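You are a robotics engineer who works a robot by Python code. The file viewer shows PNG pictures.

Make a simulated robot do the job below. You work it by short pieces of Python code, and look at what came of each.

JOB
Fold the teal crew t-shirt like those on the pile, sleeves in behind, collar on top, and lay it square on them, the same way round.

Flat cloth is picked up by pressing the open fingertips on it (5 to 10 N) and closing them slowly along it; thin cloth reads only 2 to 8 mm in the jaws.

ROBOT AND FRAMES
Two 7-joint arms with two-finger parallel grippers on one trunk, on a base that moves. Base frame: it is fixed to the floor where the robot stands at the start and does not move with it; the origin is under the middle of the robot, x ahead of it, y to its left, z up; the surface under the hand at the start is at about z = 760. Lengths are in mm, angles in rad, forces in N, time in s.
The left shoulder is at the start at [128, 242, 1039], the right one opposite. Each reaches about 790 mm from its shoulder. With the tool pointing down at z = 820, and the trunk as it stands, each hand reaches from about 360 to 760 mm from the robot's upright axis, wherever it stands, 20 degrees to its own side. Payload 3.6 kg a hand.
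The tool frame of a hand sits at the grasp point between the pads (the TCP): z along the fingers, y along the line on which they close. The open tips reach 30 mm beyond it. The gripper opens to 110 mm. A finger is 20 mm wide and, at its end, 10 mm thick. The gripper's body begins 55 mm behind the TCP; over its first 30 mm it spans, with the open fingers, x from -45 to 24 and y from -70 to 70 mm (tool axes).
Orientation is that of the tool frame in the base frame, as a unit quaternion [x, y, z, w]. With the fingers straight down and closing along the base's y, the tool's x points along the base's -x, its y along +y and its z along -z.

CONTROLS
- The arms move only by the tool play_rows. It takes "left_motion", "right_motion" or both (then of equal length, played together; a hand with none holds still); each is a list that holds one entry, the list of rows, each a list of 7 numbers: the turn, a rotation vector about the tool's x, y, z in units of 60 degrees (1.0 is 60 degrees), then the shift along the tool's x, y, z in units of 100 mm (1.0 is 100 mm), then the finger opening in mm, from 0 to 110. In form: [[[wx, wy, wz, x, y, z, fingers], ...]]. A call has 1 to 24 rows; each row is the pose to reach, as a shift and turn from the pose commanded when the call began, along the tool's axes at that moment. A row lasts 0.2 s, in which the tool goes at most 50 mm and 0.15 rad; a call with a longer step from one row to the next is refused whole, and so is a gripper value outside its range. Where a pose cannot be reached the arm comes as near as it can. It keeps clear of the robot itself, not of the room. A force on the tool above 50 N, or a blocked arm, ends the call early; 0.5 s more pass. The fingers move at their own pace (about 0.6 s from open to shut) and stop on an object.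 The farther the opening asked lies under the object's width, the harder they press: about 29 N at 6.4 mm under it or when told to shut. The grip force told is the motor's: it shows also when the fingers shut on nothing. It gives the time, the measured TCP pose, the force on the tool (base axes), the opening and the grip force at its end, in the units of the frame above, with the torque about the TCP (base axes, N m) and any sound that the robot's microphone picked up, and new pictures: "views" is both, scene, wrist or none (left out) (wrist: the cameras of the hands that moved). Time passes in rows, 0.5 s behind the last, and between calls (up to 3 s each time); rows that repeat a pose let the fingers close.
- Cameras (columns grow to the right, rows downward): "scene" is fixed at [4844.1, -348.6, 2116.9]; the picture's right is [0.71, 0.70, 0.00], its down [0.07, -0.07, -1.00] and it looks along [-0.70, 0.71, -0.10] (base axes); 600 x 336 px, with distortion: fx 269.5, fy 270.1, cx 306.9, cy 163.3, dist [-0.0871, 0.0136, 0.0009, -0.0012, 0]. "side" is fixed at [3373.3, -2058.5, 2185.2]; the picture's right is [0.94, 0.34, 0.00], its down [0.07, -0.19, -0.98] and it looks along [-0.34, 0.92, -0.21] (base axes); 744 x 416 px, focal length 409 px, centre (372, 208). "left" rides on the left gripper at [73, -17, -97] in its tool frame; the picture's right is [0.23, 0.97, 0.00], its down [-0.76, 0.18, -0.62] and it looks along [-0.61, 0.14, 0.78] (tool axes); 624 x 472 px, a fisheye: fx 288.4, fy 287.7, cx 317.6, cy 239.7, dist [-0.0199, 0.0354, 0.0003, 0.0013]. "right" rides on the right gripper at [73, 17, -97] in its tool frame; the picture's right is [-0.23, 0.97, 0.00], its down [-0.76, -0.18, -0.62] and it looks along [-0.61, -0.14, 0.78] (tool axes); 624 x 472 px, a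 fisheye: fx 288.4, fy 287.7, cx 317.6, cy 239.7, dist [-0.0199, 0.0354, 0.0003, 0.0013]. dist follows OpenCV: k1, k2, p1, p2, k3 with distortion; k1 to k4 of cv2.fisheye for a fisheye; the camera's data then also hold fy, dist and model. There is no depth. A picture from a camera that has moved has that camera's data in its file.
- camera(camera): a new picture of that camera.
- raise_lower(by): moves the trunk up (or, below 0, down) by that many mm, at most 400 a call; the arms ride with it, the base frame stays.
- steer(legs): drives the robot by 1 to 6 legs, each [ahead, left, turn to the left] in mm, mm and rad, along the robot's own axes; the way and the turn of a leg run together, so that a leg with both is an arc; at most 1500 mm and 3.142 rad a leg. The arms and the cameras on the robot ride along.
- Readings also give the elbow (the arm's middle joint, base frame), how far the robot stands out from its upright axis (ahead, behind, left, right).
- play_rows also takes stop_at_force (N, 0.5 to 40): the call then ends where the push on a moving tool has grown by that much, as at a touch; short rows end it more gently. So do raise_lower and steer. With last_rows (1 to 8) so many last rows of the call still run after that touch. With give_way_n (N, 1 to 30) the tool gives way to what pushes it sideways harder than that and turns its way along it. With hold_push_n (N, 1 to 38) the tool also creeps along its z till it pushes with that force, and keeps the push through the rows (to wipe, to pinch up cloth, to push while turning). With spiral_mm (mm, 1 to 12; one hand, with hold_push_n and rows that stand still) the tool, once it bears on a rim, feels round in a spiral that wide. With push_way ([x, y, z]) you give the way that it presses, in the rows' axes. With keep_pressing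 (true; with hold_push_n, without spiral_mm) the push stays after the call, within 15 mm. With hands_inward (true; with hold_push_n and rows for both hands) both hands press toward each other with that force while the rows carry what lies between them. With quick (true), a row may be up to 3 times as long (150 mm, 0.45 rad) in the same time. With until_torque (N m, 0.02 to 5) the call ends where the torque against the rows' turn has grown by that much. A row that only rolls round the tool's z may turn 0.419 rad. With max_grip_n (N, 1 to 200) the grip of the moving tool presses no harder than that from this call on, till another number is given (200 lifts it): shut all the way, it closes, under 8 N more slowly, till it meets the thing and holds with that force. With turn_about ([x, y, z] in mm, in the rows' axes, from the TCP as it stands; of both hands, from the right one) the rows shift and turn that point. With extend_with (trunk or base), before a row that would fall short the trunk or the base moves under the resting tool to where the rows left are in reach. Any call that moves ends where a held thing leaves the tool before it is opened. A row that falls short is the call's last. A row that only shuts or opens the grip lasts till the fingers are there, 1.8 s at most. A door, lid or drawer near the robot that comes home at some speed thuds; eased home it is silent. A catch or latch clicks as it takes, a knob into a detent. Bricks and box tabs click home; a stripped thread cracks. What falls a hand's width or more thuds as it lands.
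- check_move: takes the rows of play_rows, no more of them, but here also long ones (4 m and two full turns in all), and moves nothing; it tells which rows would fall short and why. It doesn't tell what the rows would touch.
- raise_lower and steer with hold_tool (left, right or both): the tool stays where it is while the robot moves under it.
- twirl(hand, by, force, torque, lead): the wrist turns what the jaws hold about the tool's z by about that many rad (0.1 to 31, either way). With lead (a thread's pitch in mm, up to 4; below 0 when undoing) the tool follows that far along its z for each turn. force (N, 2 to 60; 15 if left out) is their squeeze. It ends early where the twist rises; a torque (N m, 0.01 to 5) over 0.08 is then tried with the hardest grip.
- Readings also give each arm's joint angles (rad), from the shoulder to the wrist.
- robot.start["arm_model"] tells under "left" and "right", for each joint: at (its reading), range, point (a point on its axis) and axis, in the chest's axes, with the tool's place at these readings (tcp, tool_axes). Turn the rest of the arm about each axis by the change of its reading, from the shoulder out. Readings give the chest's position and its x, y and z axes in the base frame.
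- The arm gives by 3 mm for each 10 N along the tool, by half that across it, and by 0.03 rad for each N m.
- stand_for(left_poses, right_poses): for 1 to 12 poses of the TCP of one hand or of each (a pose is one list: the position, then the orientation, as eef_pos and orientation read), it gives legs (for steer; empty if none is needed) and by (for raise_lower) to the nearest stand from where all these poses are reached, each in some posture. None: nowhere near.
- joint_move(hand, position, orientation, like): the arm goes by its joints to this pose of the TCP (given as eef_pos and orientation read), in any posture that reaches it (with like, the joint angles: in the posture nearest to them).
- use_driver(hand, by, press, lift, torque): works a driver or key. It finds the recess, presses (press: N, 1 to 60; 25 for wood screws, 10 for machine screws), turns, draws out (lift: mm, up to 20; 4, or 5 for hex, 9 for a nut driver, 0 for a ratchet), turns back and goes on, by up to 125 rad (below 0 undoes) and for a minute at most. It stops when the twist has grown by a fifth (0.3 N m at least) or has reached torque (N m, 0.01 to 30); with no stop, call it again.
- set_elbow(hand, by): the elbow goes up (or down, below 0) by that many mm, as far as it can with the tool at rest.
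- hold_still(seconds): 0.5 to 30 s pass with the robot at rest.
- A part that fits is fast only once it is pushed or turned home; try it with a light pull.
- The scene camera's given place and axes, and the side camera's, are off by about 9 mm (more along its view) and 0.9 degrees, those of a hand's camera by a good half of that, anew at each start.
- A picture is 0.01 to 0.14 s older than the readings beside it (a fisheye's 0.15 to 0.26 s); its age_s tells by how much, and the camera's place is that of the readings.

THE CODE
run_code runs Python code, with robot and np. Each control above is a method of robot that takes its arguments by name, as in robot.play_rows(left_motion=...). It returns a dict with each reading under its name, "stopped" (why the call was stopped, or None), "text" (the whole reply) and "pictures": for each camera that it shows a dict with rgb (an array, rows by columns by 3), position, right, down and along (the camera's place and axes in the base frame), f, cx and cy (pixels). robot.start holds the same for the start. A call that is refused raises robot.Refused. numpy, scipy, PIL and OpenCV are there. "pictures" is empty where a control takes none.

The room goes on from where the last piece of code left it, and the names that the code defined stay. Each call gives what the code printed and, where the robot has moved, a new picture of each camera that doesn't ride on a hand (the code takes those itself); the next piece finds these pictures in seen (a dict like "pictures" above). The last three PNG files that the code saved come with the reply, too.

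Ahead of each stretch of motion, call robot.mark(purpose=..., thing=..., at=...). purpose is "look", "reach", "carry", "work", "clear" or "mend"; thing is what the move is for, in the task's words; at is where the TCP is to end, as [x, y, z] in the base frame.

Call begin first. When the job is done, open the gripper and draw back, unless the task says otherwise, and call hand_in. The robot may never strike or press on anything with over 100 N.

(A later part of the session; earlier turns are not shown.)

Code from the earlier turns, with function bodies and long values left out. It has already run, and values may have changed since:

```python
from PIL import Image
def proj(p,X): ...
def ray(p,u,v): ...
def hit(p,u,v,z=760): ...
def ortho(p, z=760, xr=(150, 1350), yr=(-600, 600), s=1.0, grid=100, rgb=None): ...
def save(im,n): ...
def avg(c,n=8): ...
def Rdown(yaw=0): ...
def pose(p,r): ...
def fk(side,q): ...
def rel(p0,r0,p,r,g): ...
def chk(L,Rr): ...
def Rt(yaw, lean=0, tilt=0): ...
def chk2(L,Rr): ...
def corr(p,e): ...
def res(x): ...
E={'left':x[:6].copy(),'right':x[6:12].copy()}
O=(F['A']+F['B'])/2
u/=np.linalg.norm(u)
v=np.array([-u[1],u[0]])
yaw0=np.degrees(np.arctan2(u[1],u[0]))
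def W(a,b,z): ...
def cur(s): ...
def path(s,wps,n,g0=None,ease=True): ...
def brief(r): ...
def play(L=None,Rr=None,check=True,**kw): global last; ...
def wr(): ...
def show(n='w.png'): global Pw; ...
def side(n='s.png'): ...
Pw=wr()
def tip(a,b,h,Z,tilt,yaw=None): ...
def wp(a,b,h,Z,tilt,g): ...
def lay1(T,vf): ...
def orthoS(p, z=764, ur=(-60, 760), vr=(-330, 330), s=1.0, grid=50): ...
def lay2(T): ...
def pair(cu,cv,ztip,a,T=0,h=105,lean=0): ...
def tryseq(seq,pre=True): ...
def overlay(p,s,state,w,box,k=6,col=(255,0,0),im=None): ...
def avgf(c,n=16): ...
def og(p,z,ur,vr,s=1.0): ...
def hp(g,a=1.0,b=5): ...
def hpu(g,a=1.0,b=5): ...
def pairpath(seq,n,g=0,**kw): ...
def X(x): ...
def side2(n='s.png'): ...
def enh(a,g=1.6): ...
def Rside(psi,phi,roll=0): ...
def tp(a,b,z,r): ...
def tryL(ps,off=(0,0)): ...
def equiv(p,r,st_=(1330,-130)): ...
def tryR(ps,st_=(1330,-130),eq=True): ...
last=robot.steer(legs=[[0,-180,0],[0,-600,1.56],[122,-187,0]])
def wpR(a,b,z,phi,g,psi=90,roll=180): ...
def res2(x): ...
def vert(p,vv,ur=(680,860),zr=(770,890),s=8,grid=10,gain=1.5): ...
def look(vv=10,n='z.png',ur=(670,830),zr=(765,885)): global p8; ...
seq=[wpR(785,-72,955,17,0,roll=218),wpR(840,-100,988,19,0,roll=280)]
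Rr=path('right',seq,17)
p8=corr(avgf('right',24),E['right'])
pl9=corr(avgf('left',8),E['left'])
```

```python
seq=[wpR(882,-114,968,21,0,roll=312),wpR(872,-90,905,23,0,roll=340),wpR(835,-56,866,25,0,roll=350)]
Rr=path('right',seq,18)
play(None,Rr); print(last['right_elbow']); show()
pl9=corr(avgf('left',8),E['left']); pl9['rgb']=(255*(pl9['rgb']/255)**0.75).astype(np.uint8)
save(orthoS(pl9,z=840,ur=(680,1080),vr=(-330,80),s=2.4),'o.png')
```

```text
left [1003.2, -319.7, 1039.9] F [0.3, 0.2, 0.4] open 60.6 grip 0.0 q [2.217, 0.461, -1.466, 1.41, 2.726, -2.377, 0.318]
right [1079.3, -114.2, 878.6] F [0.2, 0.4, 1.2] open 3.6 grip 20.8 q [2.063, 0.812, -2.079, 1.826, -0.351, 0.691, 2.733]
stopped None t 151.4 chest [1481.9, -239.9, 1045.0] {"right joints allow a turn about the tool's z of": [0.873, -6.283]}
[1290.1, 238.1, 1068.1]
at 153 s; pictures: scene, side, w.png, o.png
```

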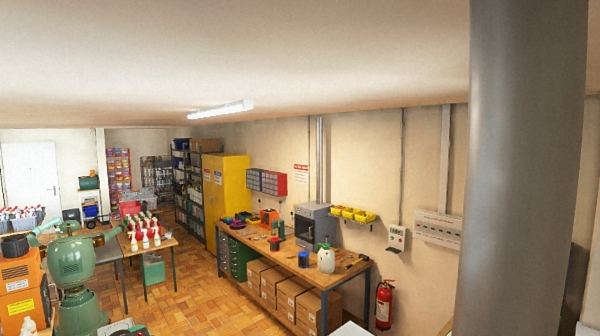

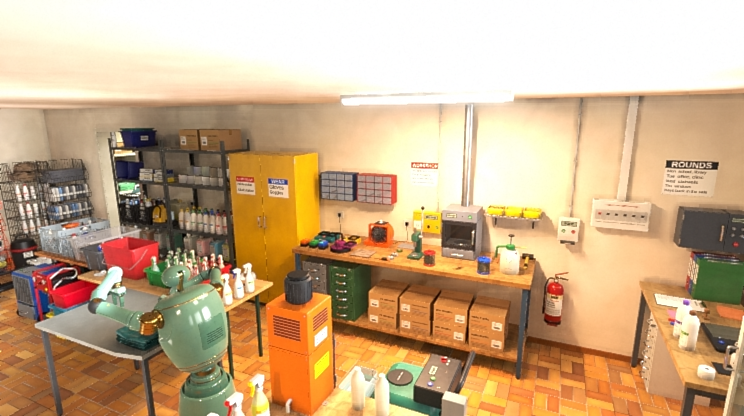

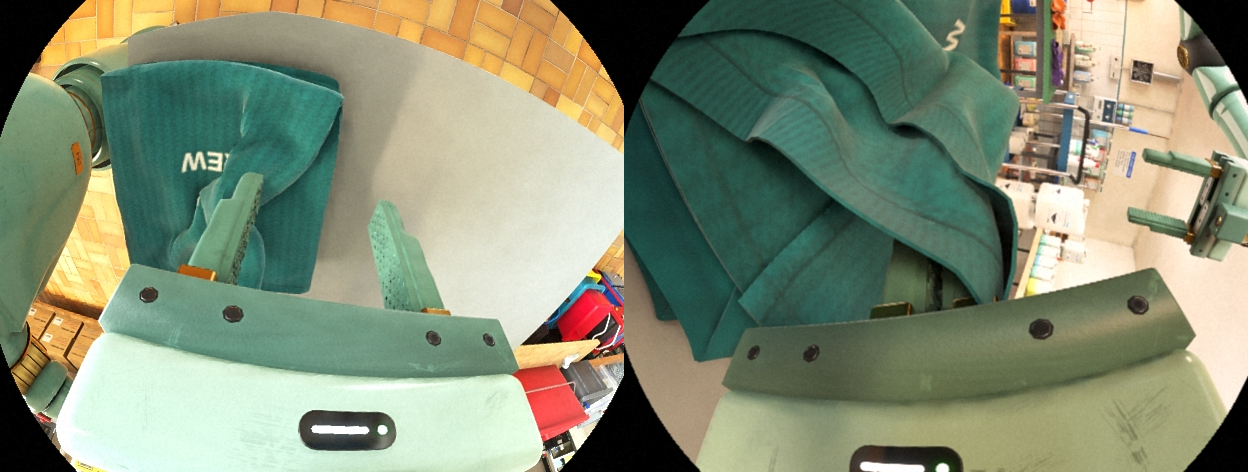

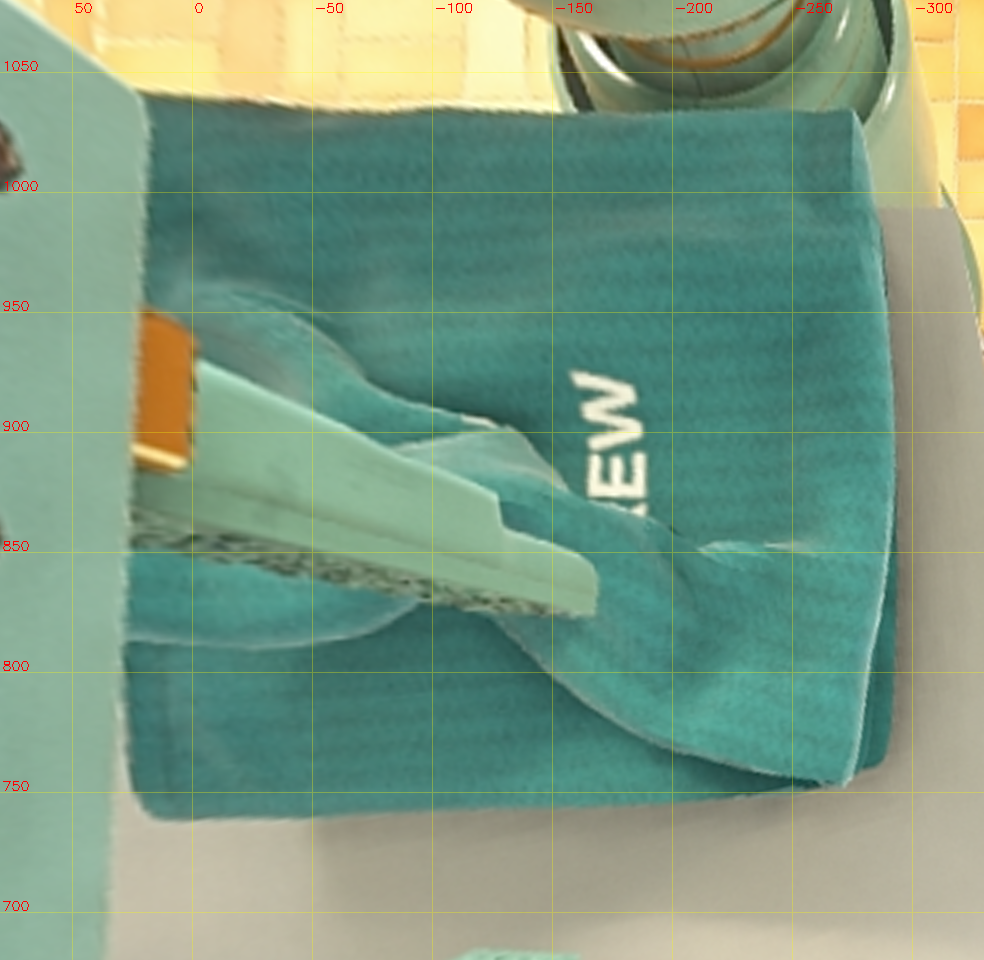

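```python
def top(z=840,n='o.png'):
    global pl9
    pl9=corr(avgf('left',8),E['left']); pl9['rgb']=(255*(pl9['rgb']/255)**0.75).astype(np.uint8)
    save(orthoS(pl9,z=z,ur=(680,1080),vr=(-330,80),s=2.4),n)
seq=[wpR(805,-38,852,25,0,roll=350),wpR(778,-24,842,25,0,roll=350)]
Rr=path('right',seq,9)
play(None,Rr); show(); top()
```

```text
left [1003.3, -319.6, 1040.0] F [0.3, 0.4, 0.2] open 60.6 grip 0.1 q [2.217, 0.461, -1.466, 1.41, 2.726, -2.377, 0.318]
right [1026.5, -77.3, 854.4] F [0.3, 0.3, 1.1] open 3.6 grip 21.1 q [1.96, 0.752, -2.037, 1.534, -0.374, 0.909, 2.567]
stopped None t 155.4 chest [1482.0, -239.9, 1045.0] {"right joints allow a turn about the tool's z of": [0.873, -5.934]}
at 162 s; pictures: scene, side, w.png, o.png
```

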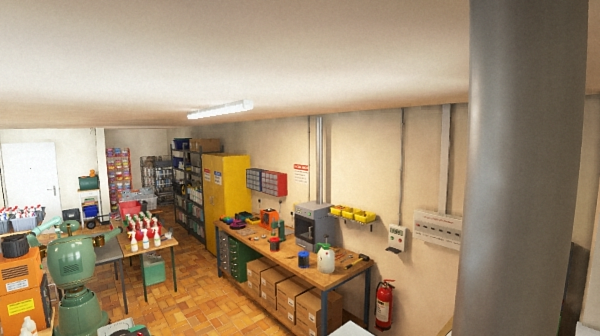

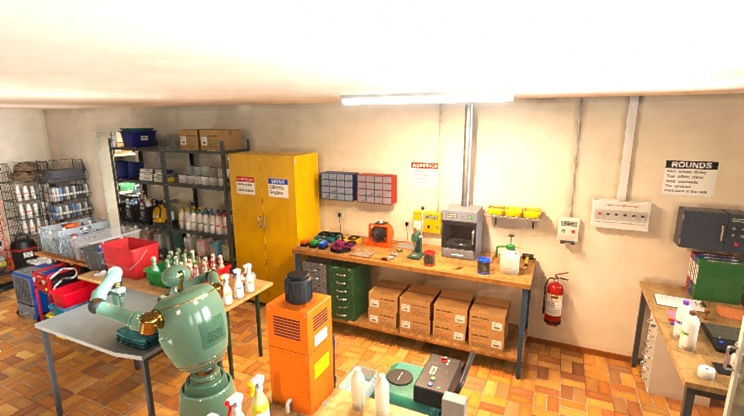

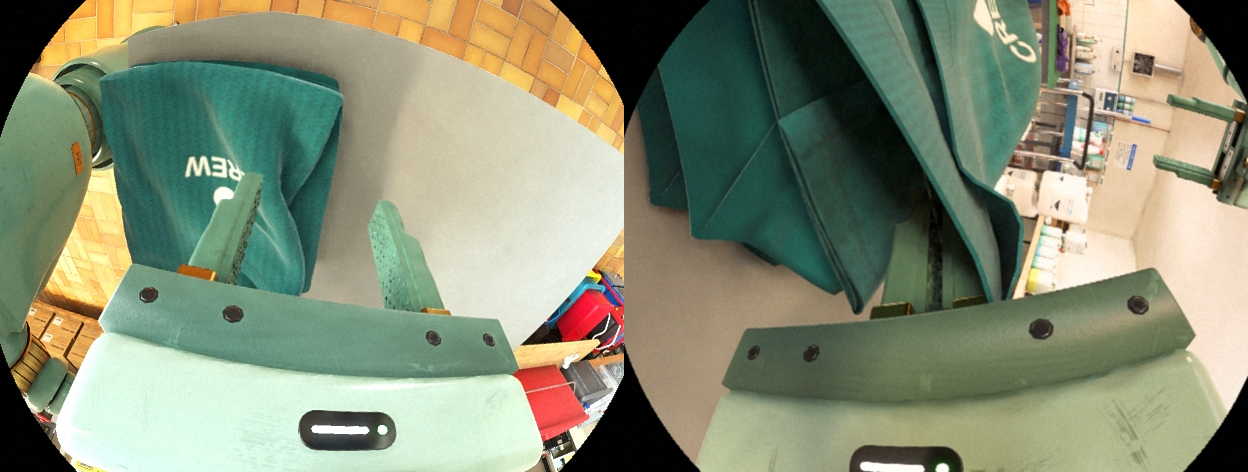

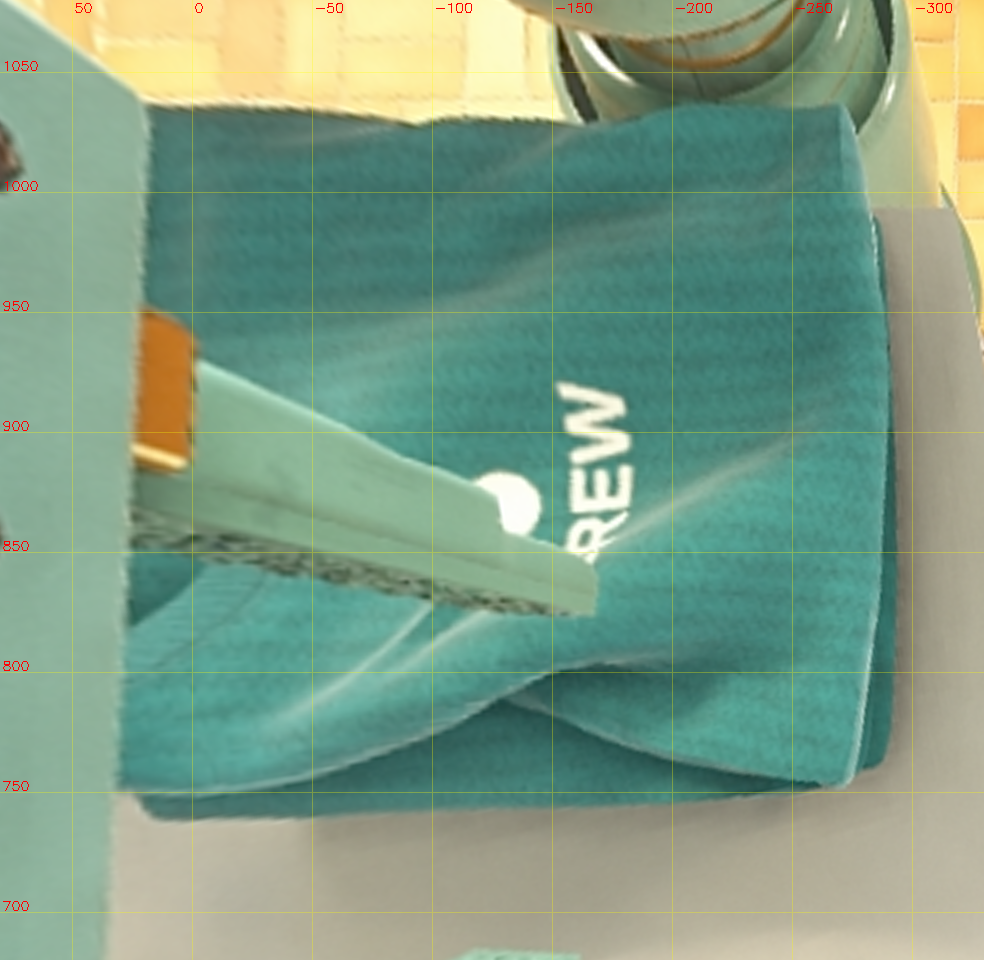

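```python
seq=[wpR(770,-10,845,23,0,roll=305)]
Rr=path('right',seq,8)
play(None,Rr); show(); top()
```

```text
left [1003.4, -319.7, 1040.1] F [0.5, 0.1, 0.4] open 60.6 grip 0.0 q [2.217, 0.461, -1.466, 1.41, 2.726, -2.377, 0.318]
right [1018.2, -62.6, 857.4] F [0.6, -0.3, 1.1] open 3.6 grip 20.9 q [1.824, 0.785, -1.834, 1.461, -0.559, 1.026, 1.838]
stopped None t 168.5 chest [1482.1, -239.9, 1045.1] {"right joints allow a turn about the tool's z of": [1.571, -5.061]}
at 169 s; pictures: scene, side, w.png, o.png
```

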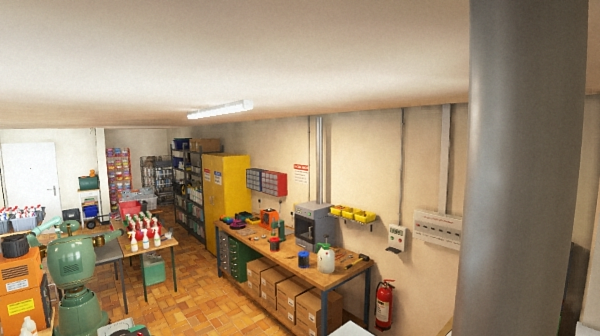

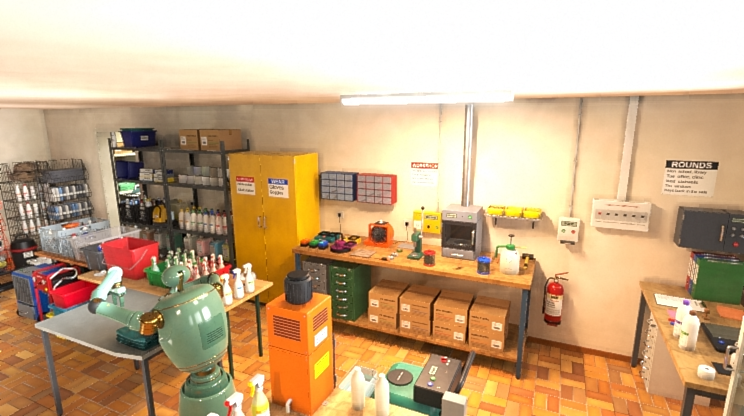

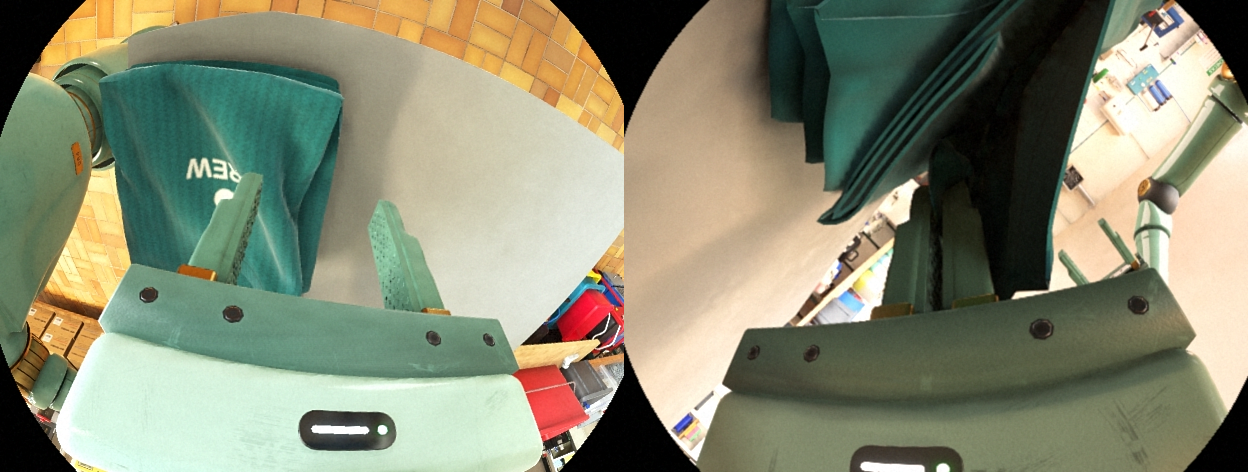

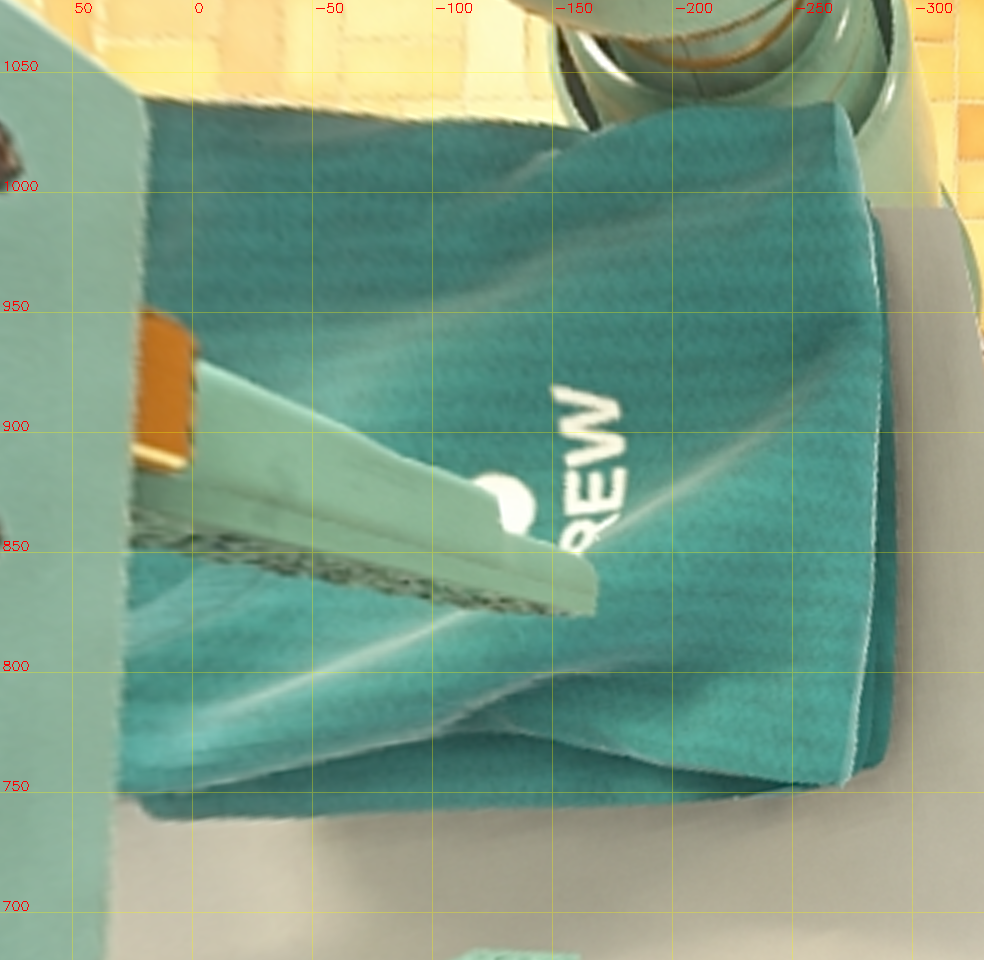

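```python
Rr=path('right',[wpR(779,-15,841,22,0,roll=315)],3,ease=False)
Rr+=[Rr[-1][:6]+[14]]*2
play(None,Rr)
robot.mark(purpose='clear',thing='teal crew t-shirt on the pile',at=list(W(779,125,865)))
Rr=path('right',[wpR(779,40,843,19,14,roll=315),wpR(779,100,855,17,14,roll=315)],12)
play(None,Rr); show(); top()
```

```text
left [1003.2, -319.6, 1039.9] F [0.4, 0.0, 0.5] open 60.6 grip 0.1 q [2.217, 0.461, -1.466, 1.41, 2.726, -2.377, 0.318]
right [1027.3, -68.1, 851.8] F [-0.1, 0.8, 1.2] open 14.4 grip 0.0 q [1.82, 0.798, -1.859, 1.503, -0.506, 0.986, 1.984]
stopped None t 174.8 chest [1482.0, -239.8, 1045.0] {'left_mean force': [0.33, 0.14, 0.42], 'right_mean force': [-0.07, 0.77, 1.16], "right joints allow a turn about the tool's z of": [1.571, -5.236]}
left [1003.2, -319.5, 1040.0] F [0.3, 0.2, 0.4] open 60.6 grip 0.1 q [2.217, 0.461, -1.466, 1.41, 2.726, -2.377, 0.318]
right [1035.5, 47.6, 864.0] F [-0.2, 0.7, 1.1] open 14.4 grip 0.0 q [1.782, 0.949, -1.82, 1.306, -0.567, 1.408, 1.714]
stopped None t 177.5 chest [1482.0, -239.7, 1045.0] {"right joints allow a turn about the tool's z of": [1.571, -4.887]}
at 178 s; pictures: scene, side, w.png, o.png
```

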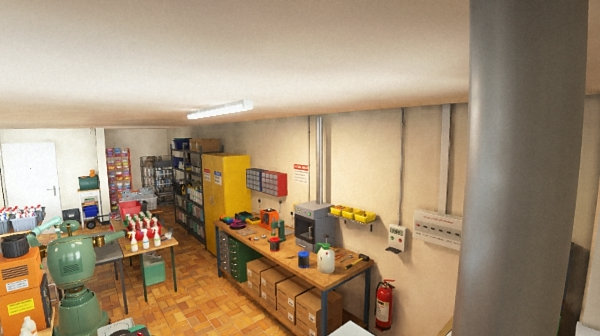

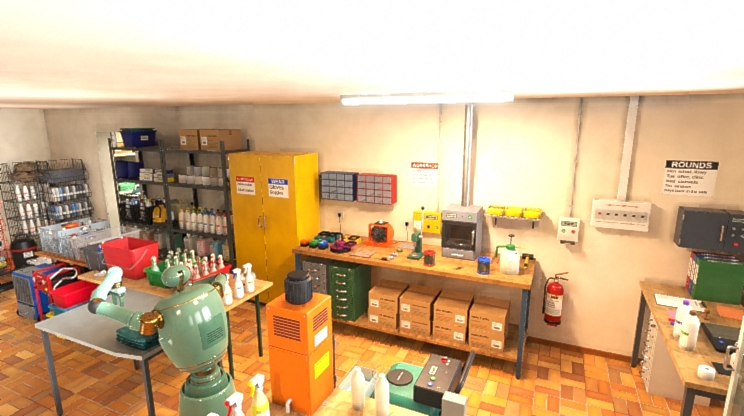

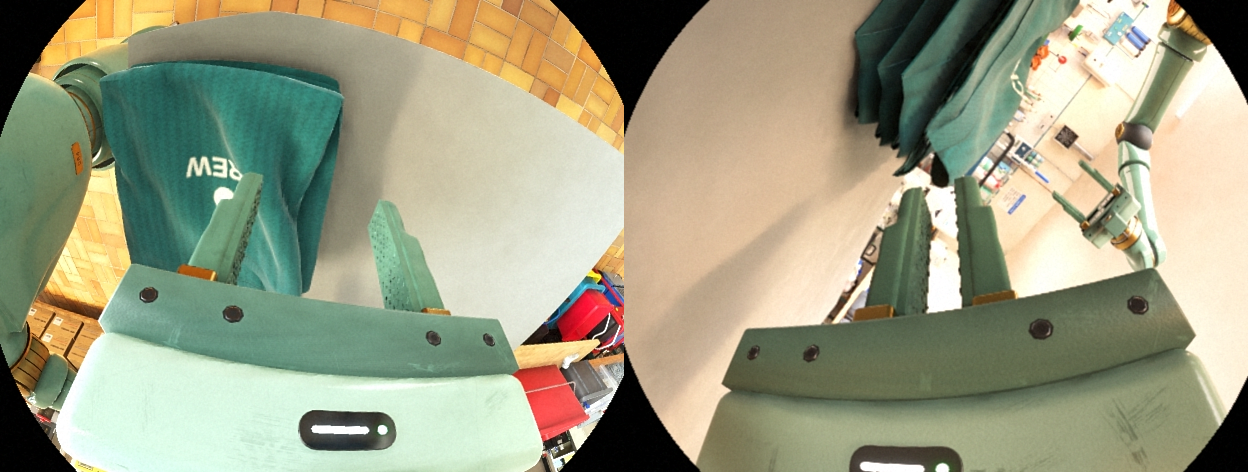

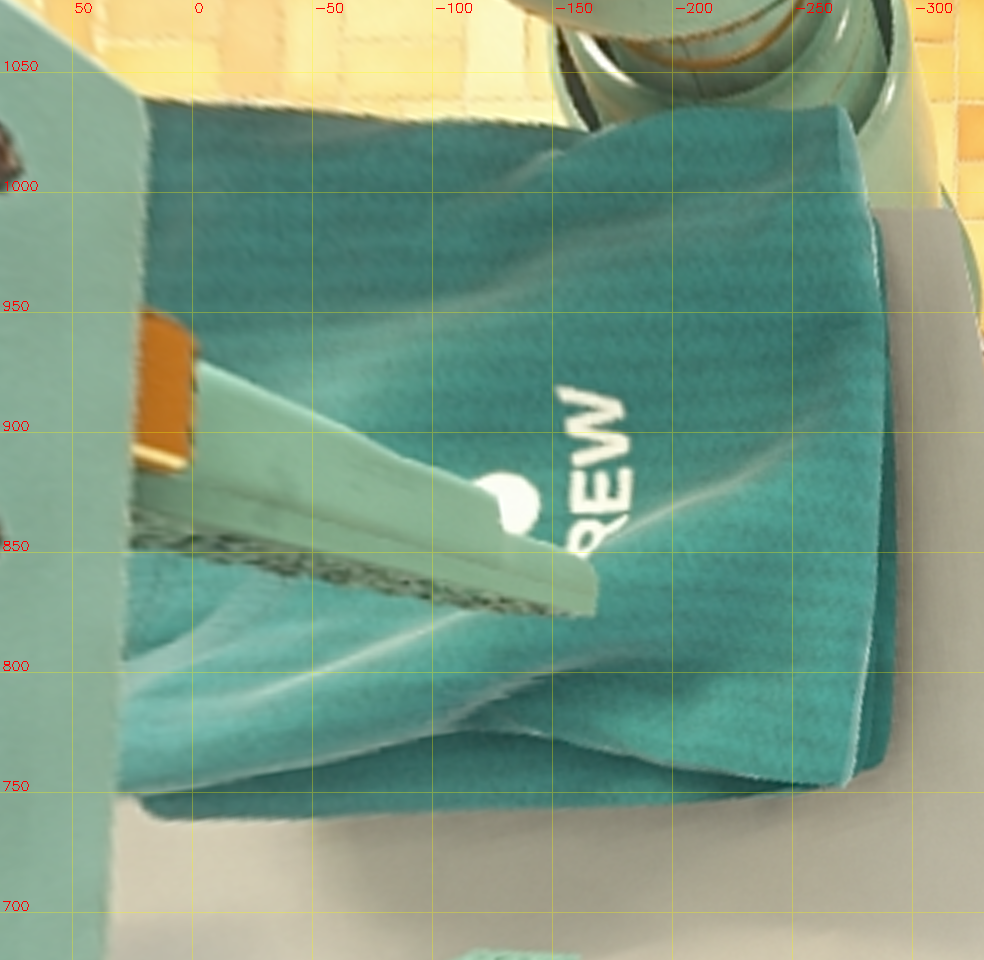

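```python
p8=corr(avgf('right',16),E['right']); print((p8['position'][:2]-O)@u,(p8['position'][:2]-O)@v,p8['position'][2])
save(vert(p8,-20,ur=(700,1060),zr=(750,920),s=4,grid=20,gain=1.6),'z.png')
p0,r0=cur('right'); rt=Rside(90,80,180+90)
for roll,phi in [(315,60),(300,70),(270,75)]:
    print(roll,phi,tryR([tp(800,110,930,Rside(90,35,roll)),tp(900,70,1030,Rside(90,phi,roll))],eq=False))
```

```text
840.2683136788887 225.9914663230549 854.5178330273062
315 60 every row is in reach
300 70 every row is in reach
270 75 every row is in reach
at 178 s; pictures: scene, side, z.png
```

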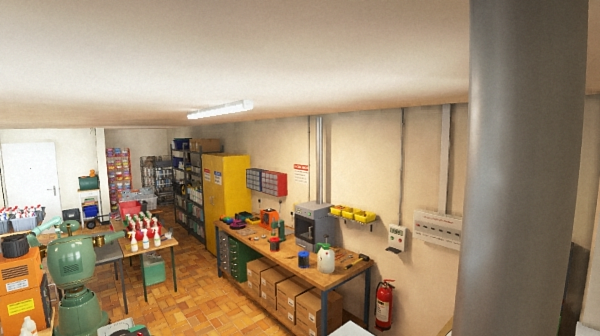

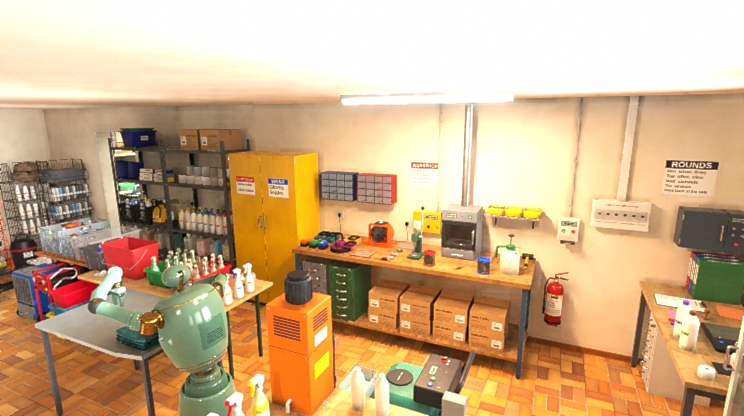

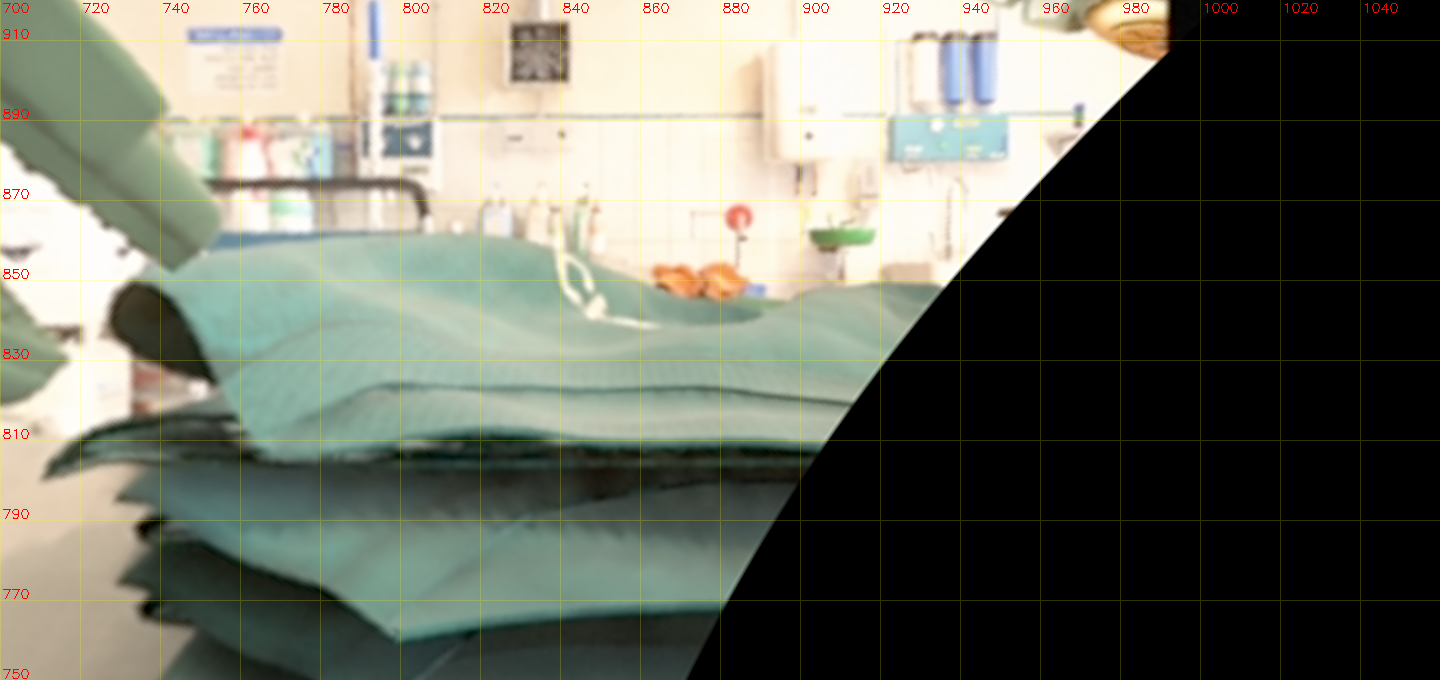

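```python
robot.mark(purpose='clear',thing='teal crew t-shirt on the pile',at=list(W(860,40,1030)))
Rr=path('right',[wpR(800,105,925,38,14,roll=295),wpR(860,30,1000,72,14,roll=270)],14)
play(None,Rr); show()
pr9=corr(avgf('right',12),E['right']); pr9['rgb']=(255*(pr9['rgb']/255)**0.75).astype(np.uint8); st9=last
top(); save(np.hstack([orthoS(p,z=838,ur=(680,1090),vr=(-330,110),s=2) for p in (pl9,pr9)]),'o.png')
```

```text
left [1003.4, -319.5, 1040.1] F [0.6, 0.3, 0.3] open 60.6 grip 0.0 q [2.22, 0.461, -1.466, 1.41, 2.73, -2.379, 0.319]
right [1110.9, -47.7, 1028.4] F [0.1, 0.1, 0.7] open 14.4 grip 0.1 q [2.587, 0.735, -1.943, 1.822, -1.323, 1.573, 2.025]
stopped None t 180.9 chest [1482.0, -239.9, 1044.3] {"right joints allow a turn about the tool's z of": [1.222, -5.061]}
at 181 s; pictures: scene, side, w.png, o.png
```

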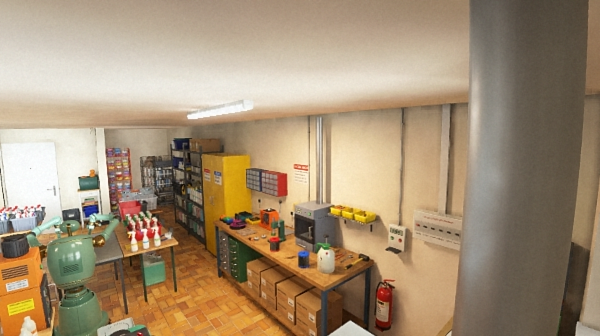

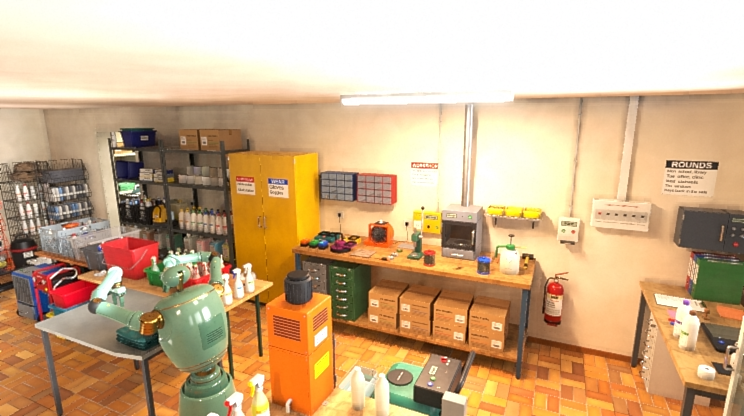

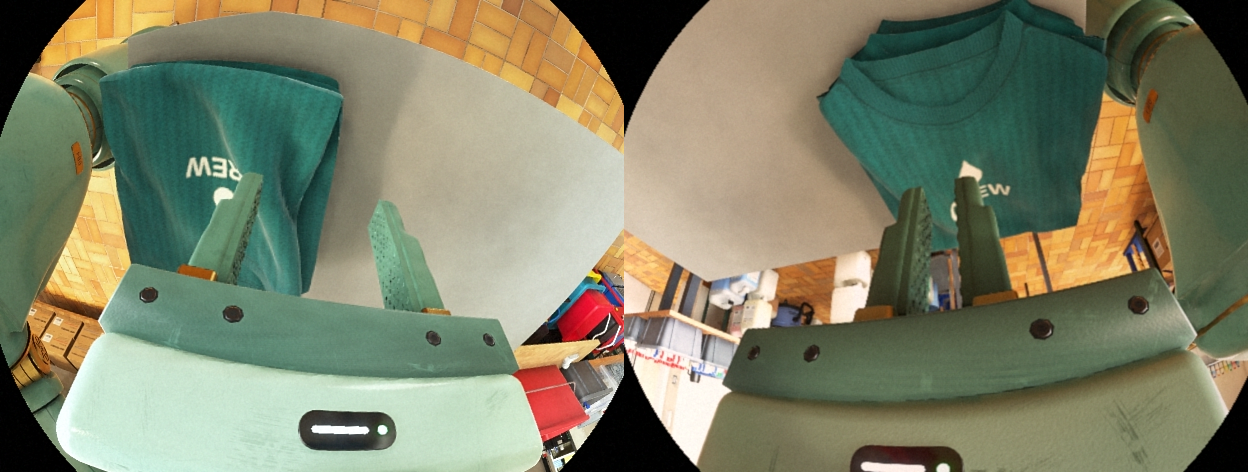

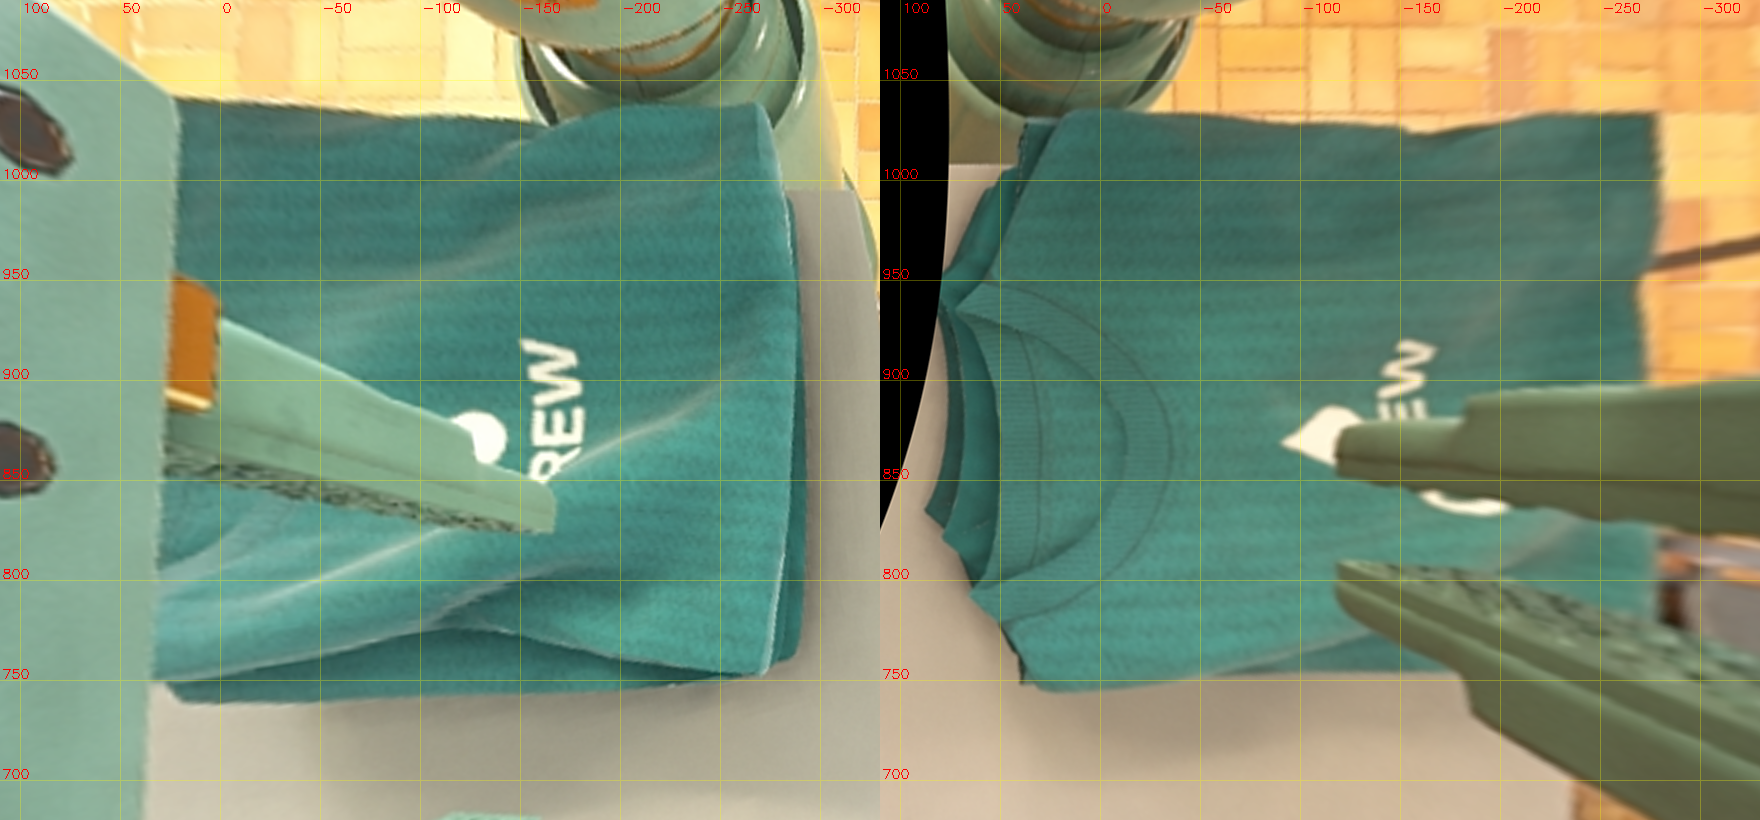

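```python
Rs=Rdown(yaw0+20)
robot.mark(purpose='mend',thing='teal crew t-shirt, smooth the ridge',at=list(W(795,-128,868)))
L=path('left',[(W(812,-135,960),Rs,66),(W(818,-120,902),Rs,66)],12)
if play(L,None):
    show('w0.png')
    L=path('left',[(W(812,-122,884),Rs,66),(W(795,-128,868),Rs,66)],6)
    play(L,None,stop_at_force=3)
    show()
    pr9=corr(avgf('right',8),E['right']); pr9['rgb']=(255*(pr9['rgb']/255)**0.75).astype(np.uint8)
    top(); save(np.hstack([orthoS(p,z=838,ur=(680,1090),vr=(-330,110),s=2) for p in (pl9,pr9)]),'o.png')
```

```text
left [1056.0, -203.3, 901.8] F [0.4, 0.2, 0.4] open 64.5 grip 0.1 q [1.754, 0.202, -1.239, 1.555, 2.34, -2.382, -0.538]
right [1111.0, -47.8, 1028.5] F [0.2, 0.5, 0.4] open 14.4 grip 0.1 q [2.585, 0.733, -1.943, 1.824, -1.325, 1.571, 2.025]
stopped None t 184.1 chest [1482.0, -240.0, 1044.8] {"left joints allow a turn about the tool's z of": [2.793, -4.363]}
left [1031.9, -209.7, 868.7] F [1.8, 0.6, 2.5] open 64.5 grip 0.0 q [1.665, 0.197, -1.21, 1.482, 2.211, -2.37, -0.641]
right [1111.3, -47.8, 1028.7] F [0.1, 0.6, 0.5] open 14.4 grip 0.0 q [2.585, 0.733, -1.943, 1.824, -1.325, 1.571, 2.025]
stopped None t 186.4 chest [1482.0, -239.9, 1045.0] {"left joints allow a turn about the tool's z of": [2.618, -4.538]}
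at 186 s; pictures: scene, side, w0.png, w.png, o.png
```

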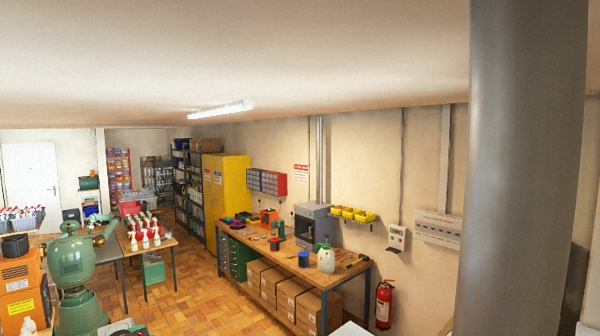

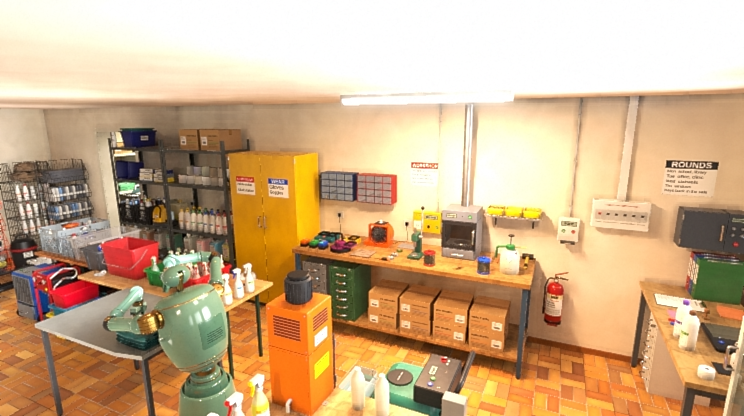

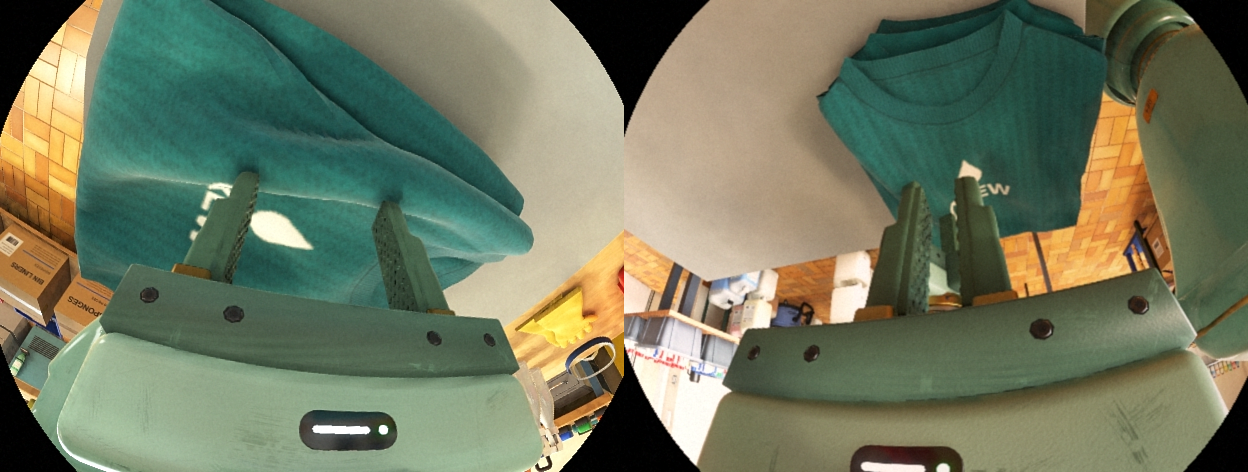

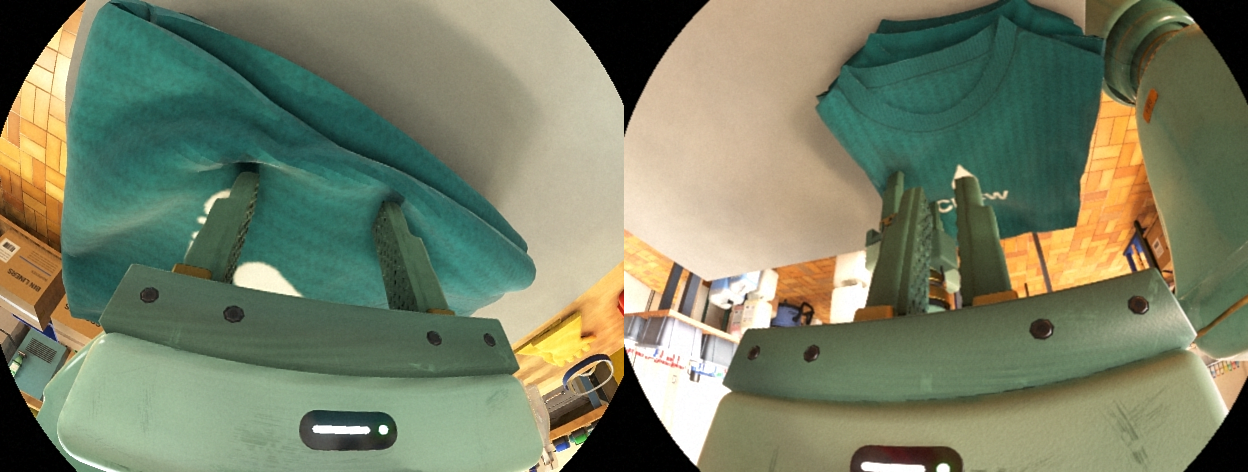

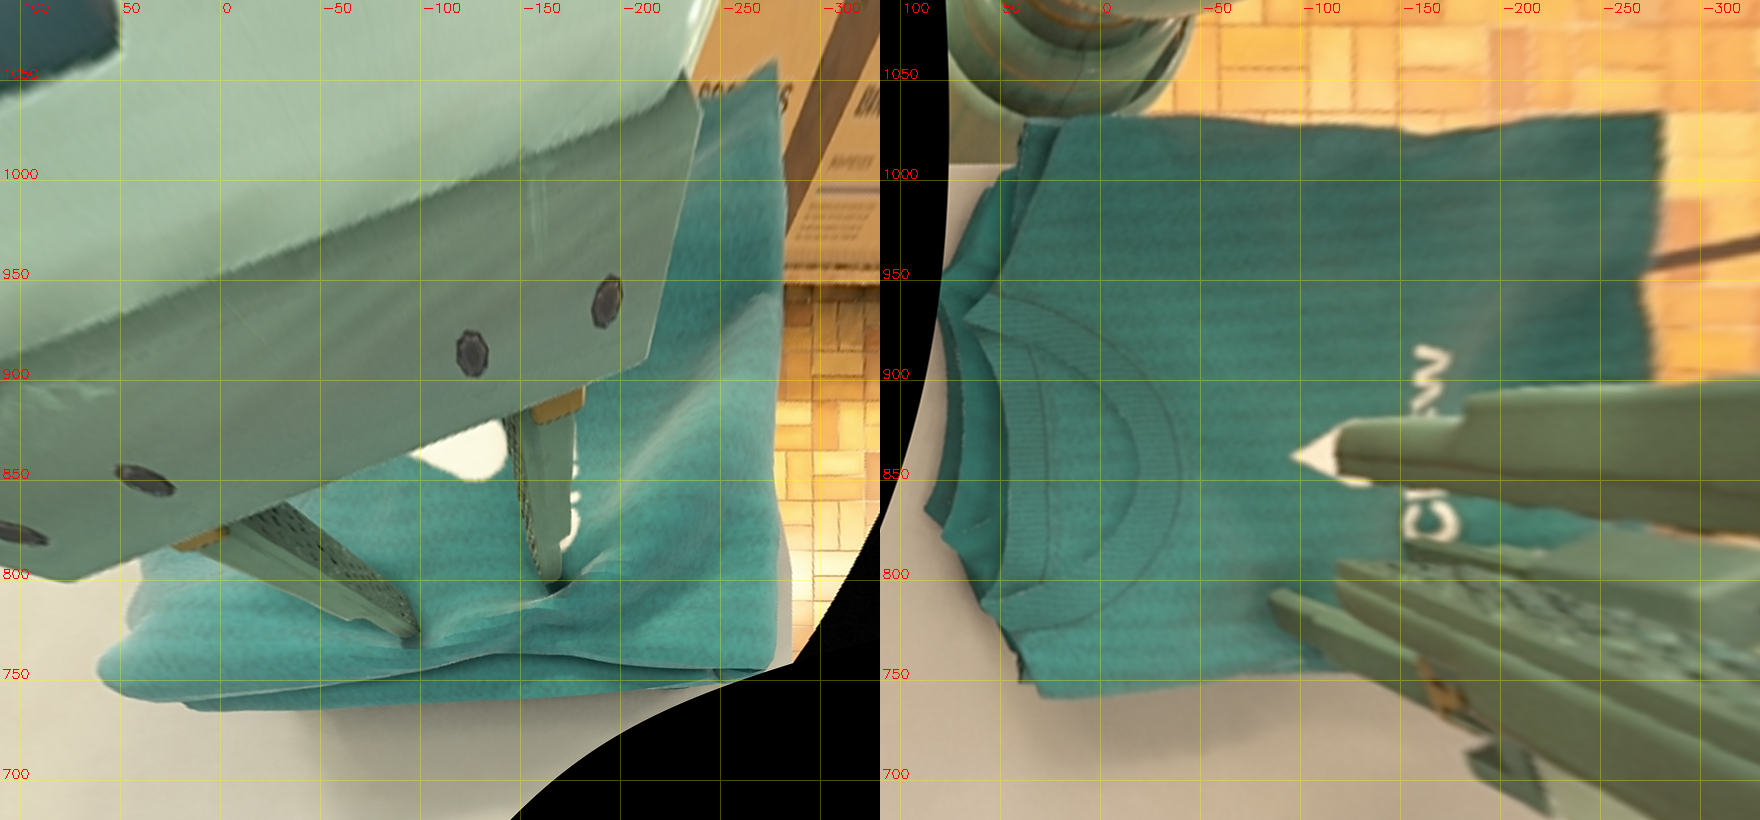

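```python
robot.mark(purpose='clear',thing='teal crew t-shirt on the pile',at=list(W(735,-150,1060)))
L=path('left',[(W(793,-128,905),Rs,66),(W(765,-135,990),Rdown(yaw0+10),90),(W(745,-120,1070),Rdown(yaw0),110)],12)
play(L,None); show(); side()
pr9=corr(avgf('right',8),E['right']); pr9['rgb']=(255*(pr9['rgb']/255)**0.75).astype(np.uint8)
top(); save(np.hstack([orthoS(p,z=838,ur=(680,1090),vr=(-330,110),s=2) for p in (pl9,pr9)]),'o.png')
```

```text
left [982.2, -197.2, 1069.5] F [0.1, 0.4, 0.1] open 108.6 grip 0.1 q [2.203, -0.024, -1.323, 0.801, 2.709, -2.595, -1.152]
right [1111.3, -47.7, 1028.6] F [0.0, 0.2, 0.4] open 14.4 grip 0.1 q [2.581, 0.733, -1.944, 1.824, -1.325, 1.569, 2.025]
stopped None t 189.2 chest [1482.7, -239.8, 1046.1] {"left joints allow a turn about the tool's z of": [2.094, -4.363]}
at 189 s; pictures: scene, side, w.png, s.png, o.png
```

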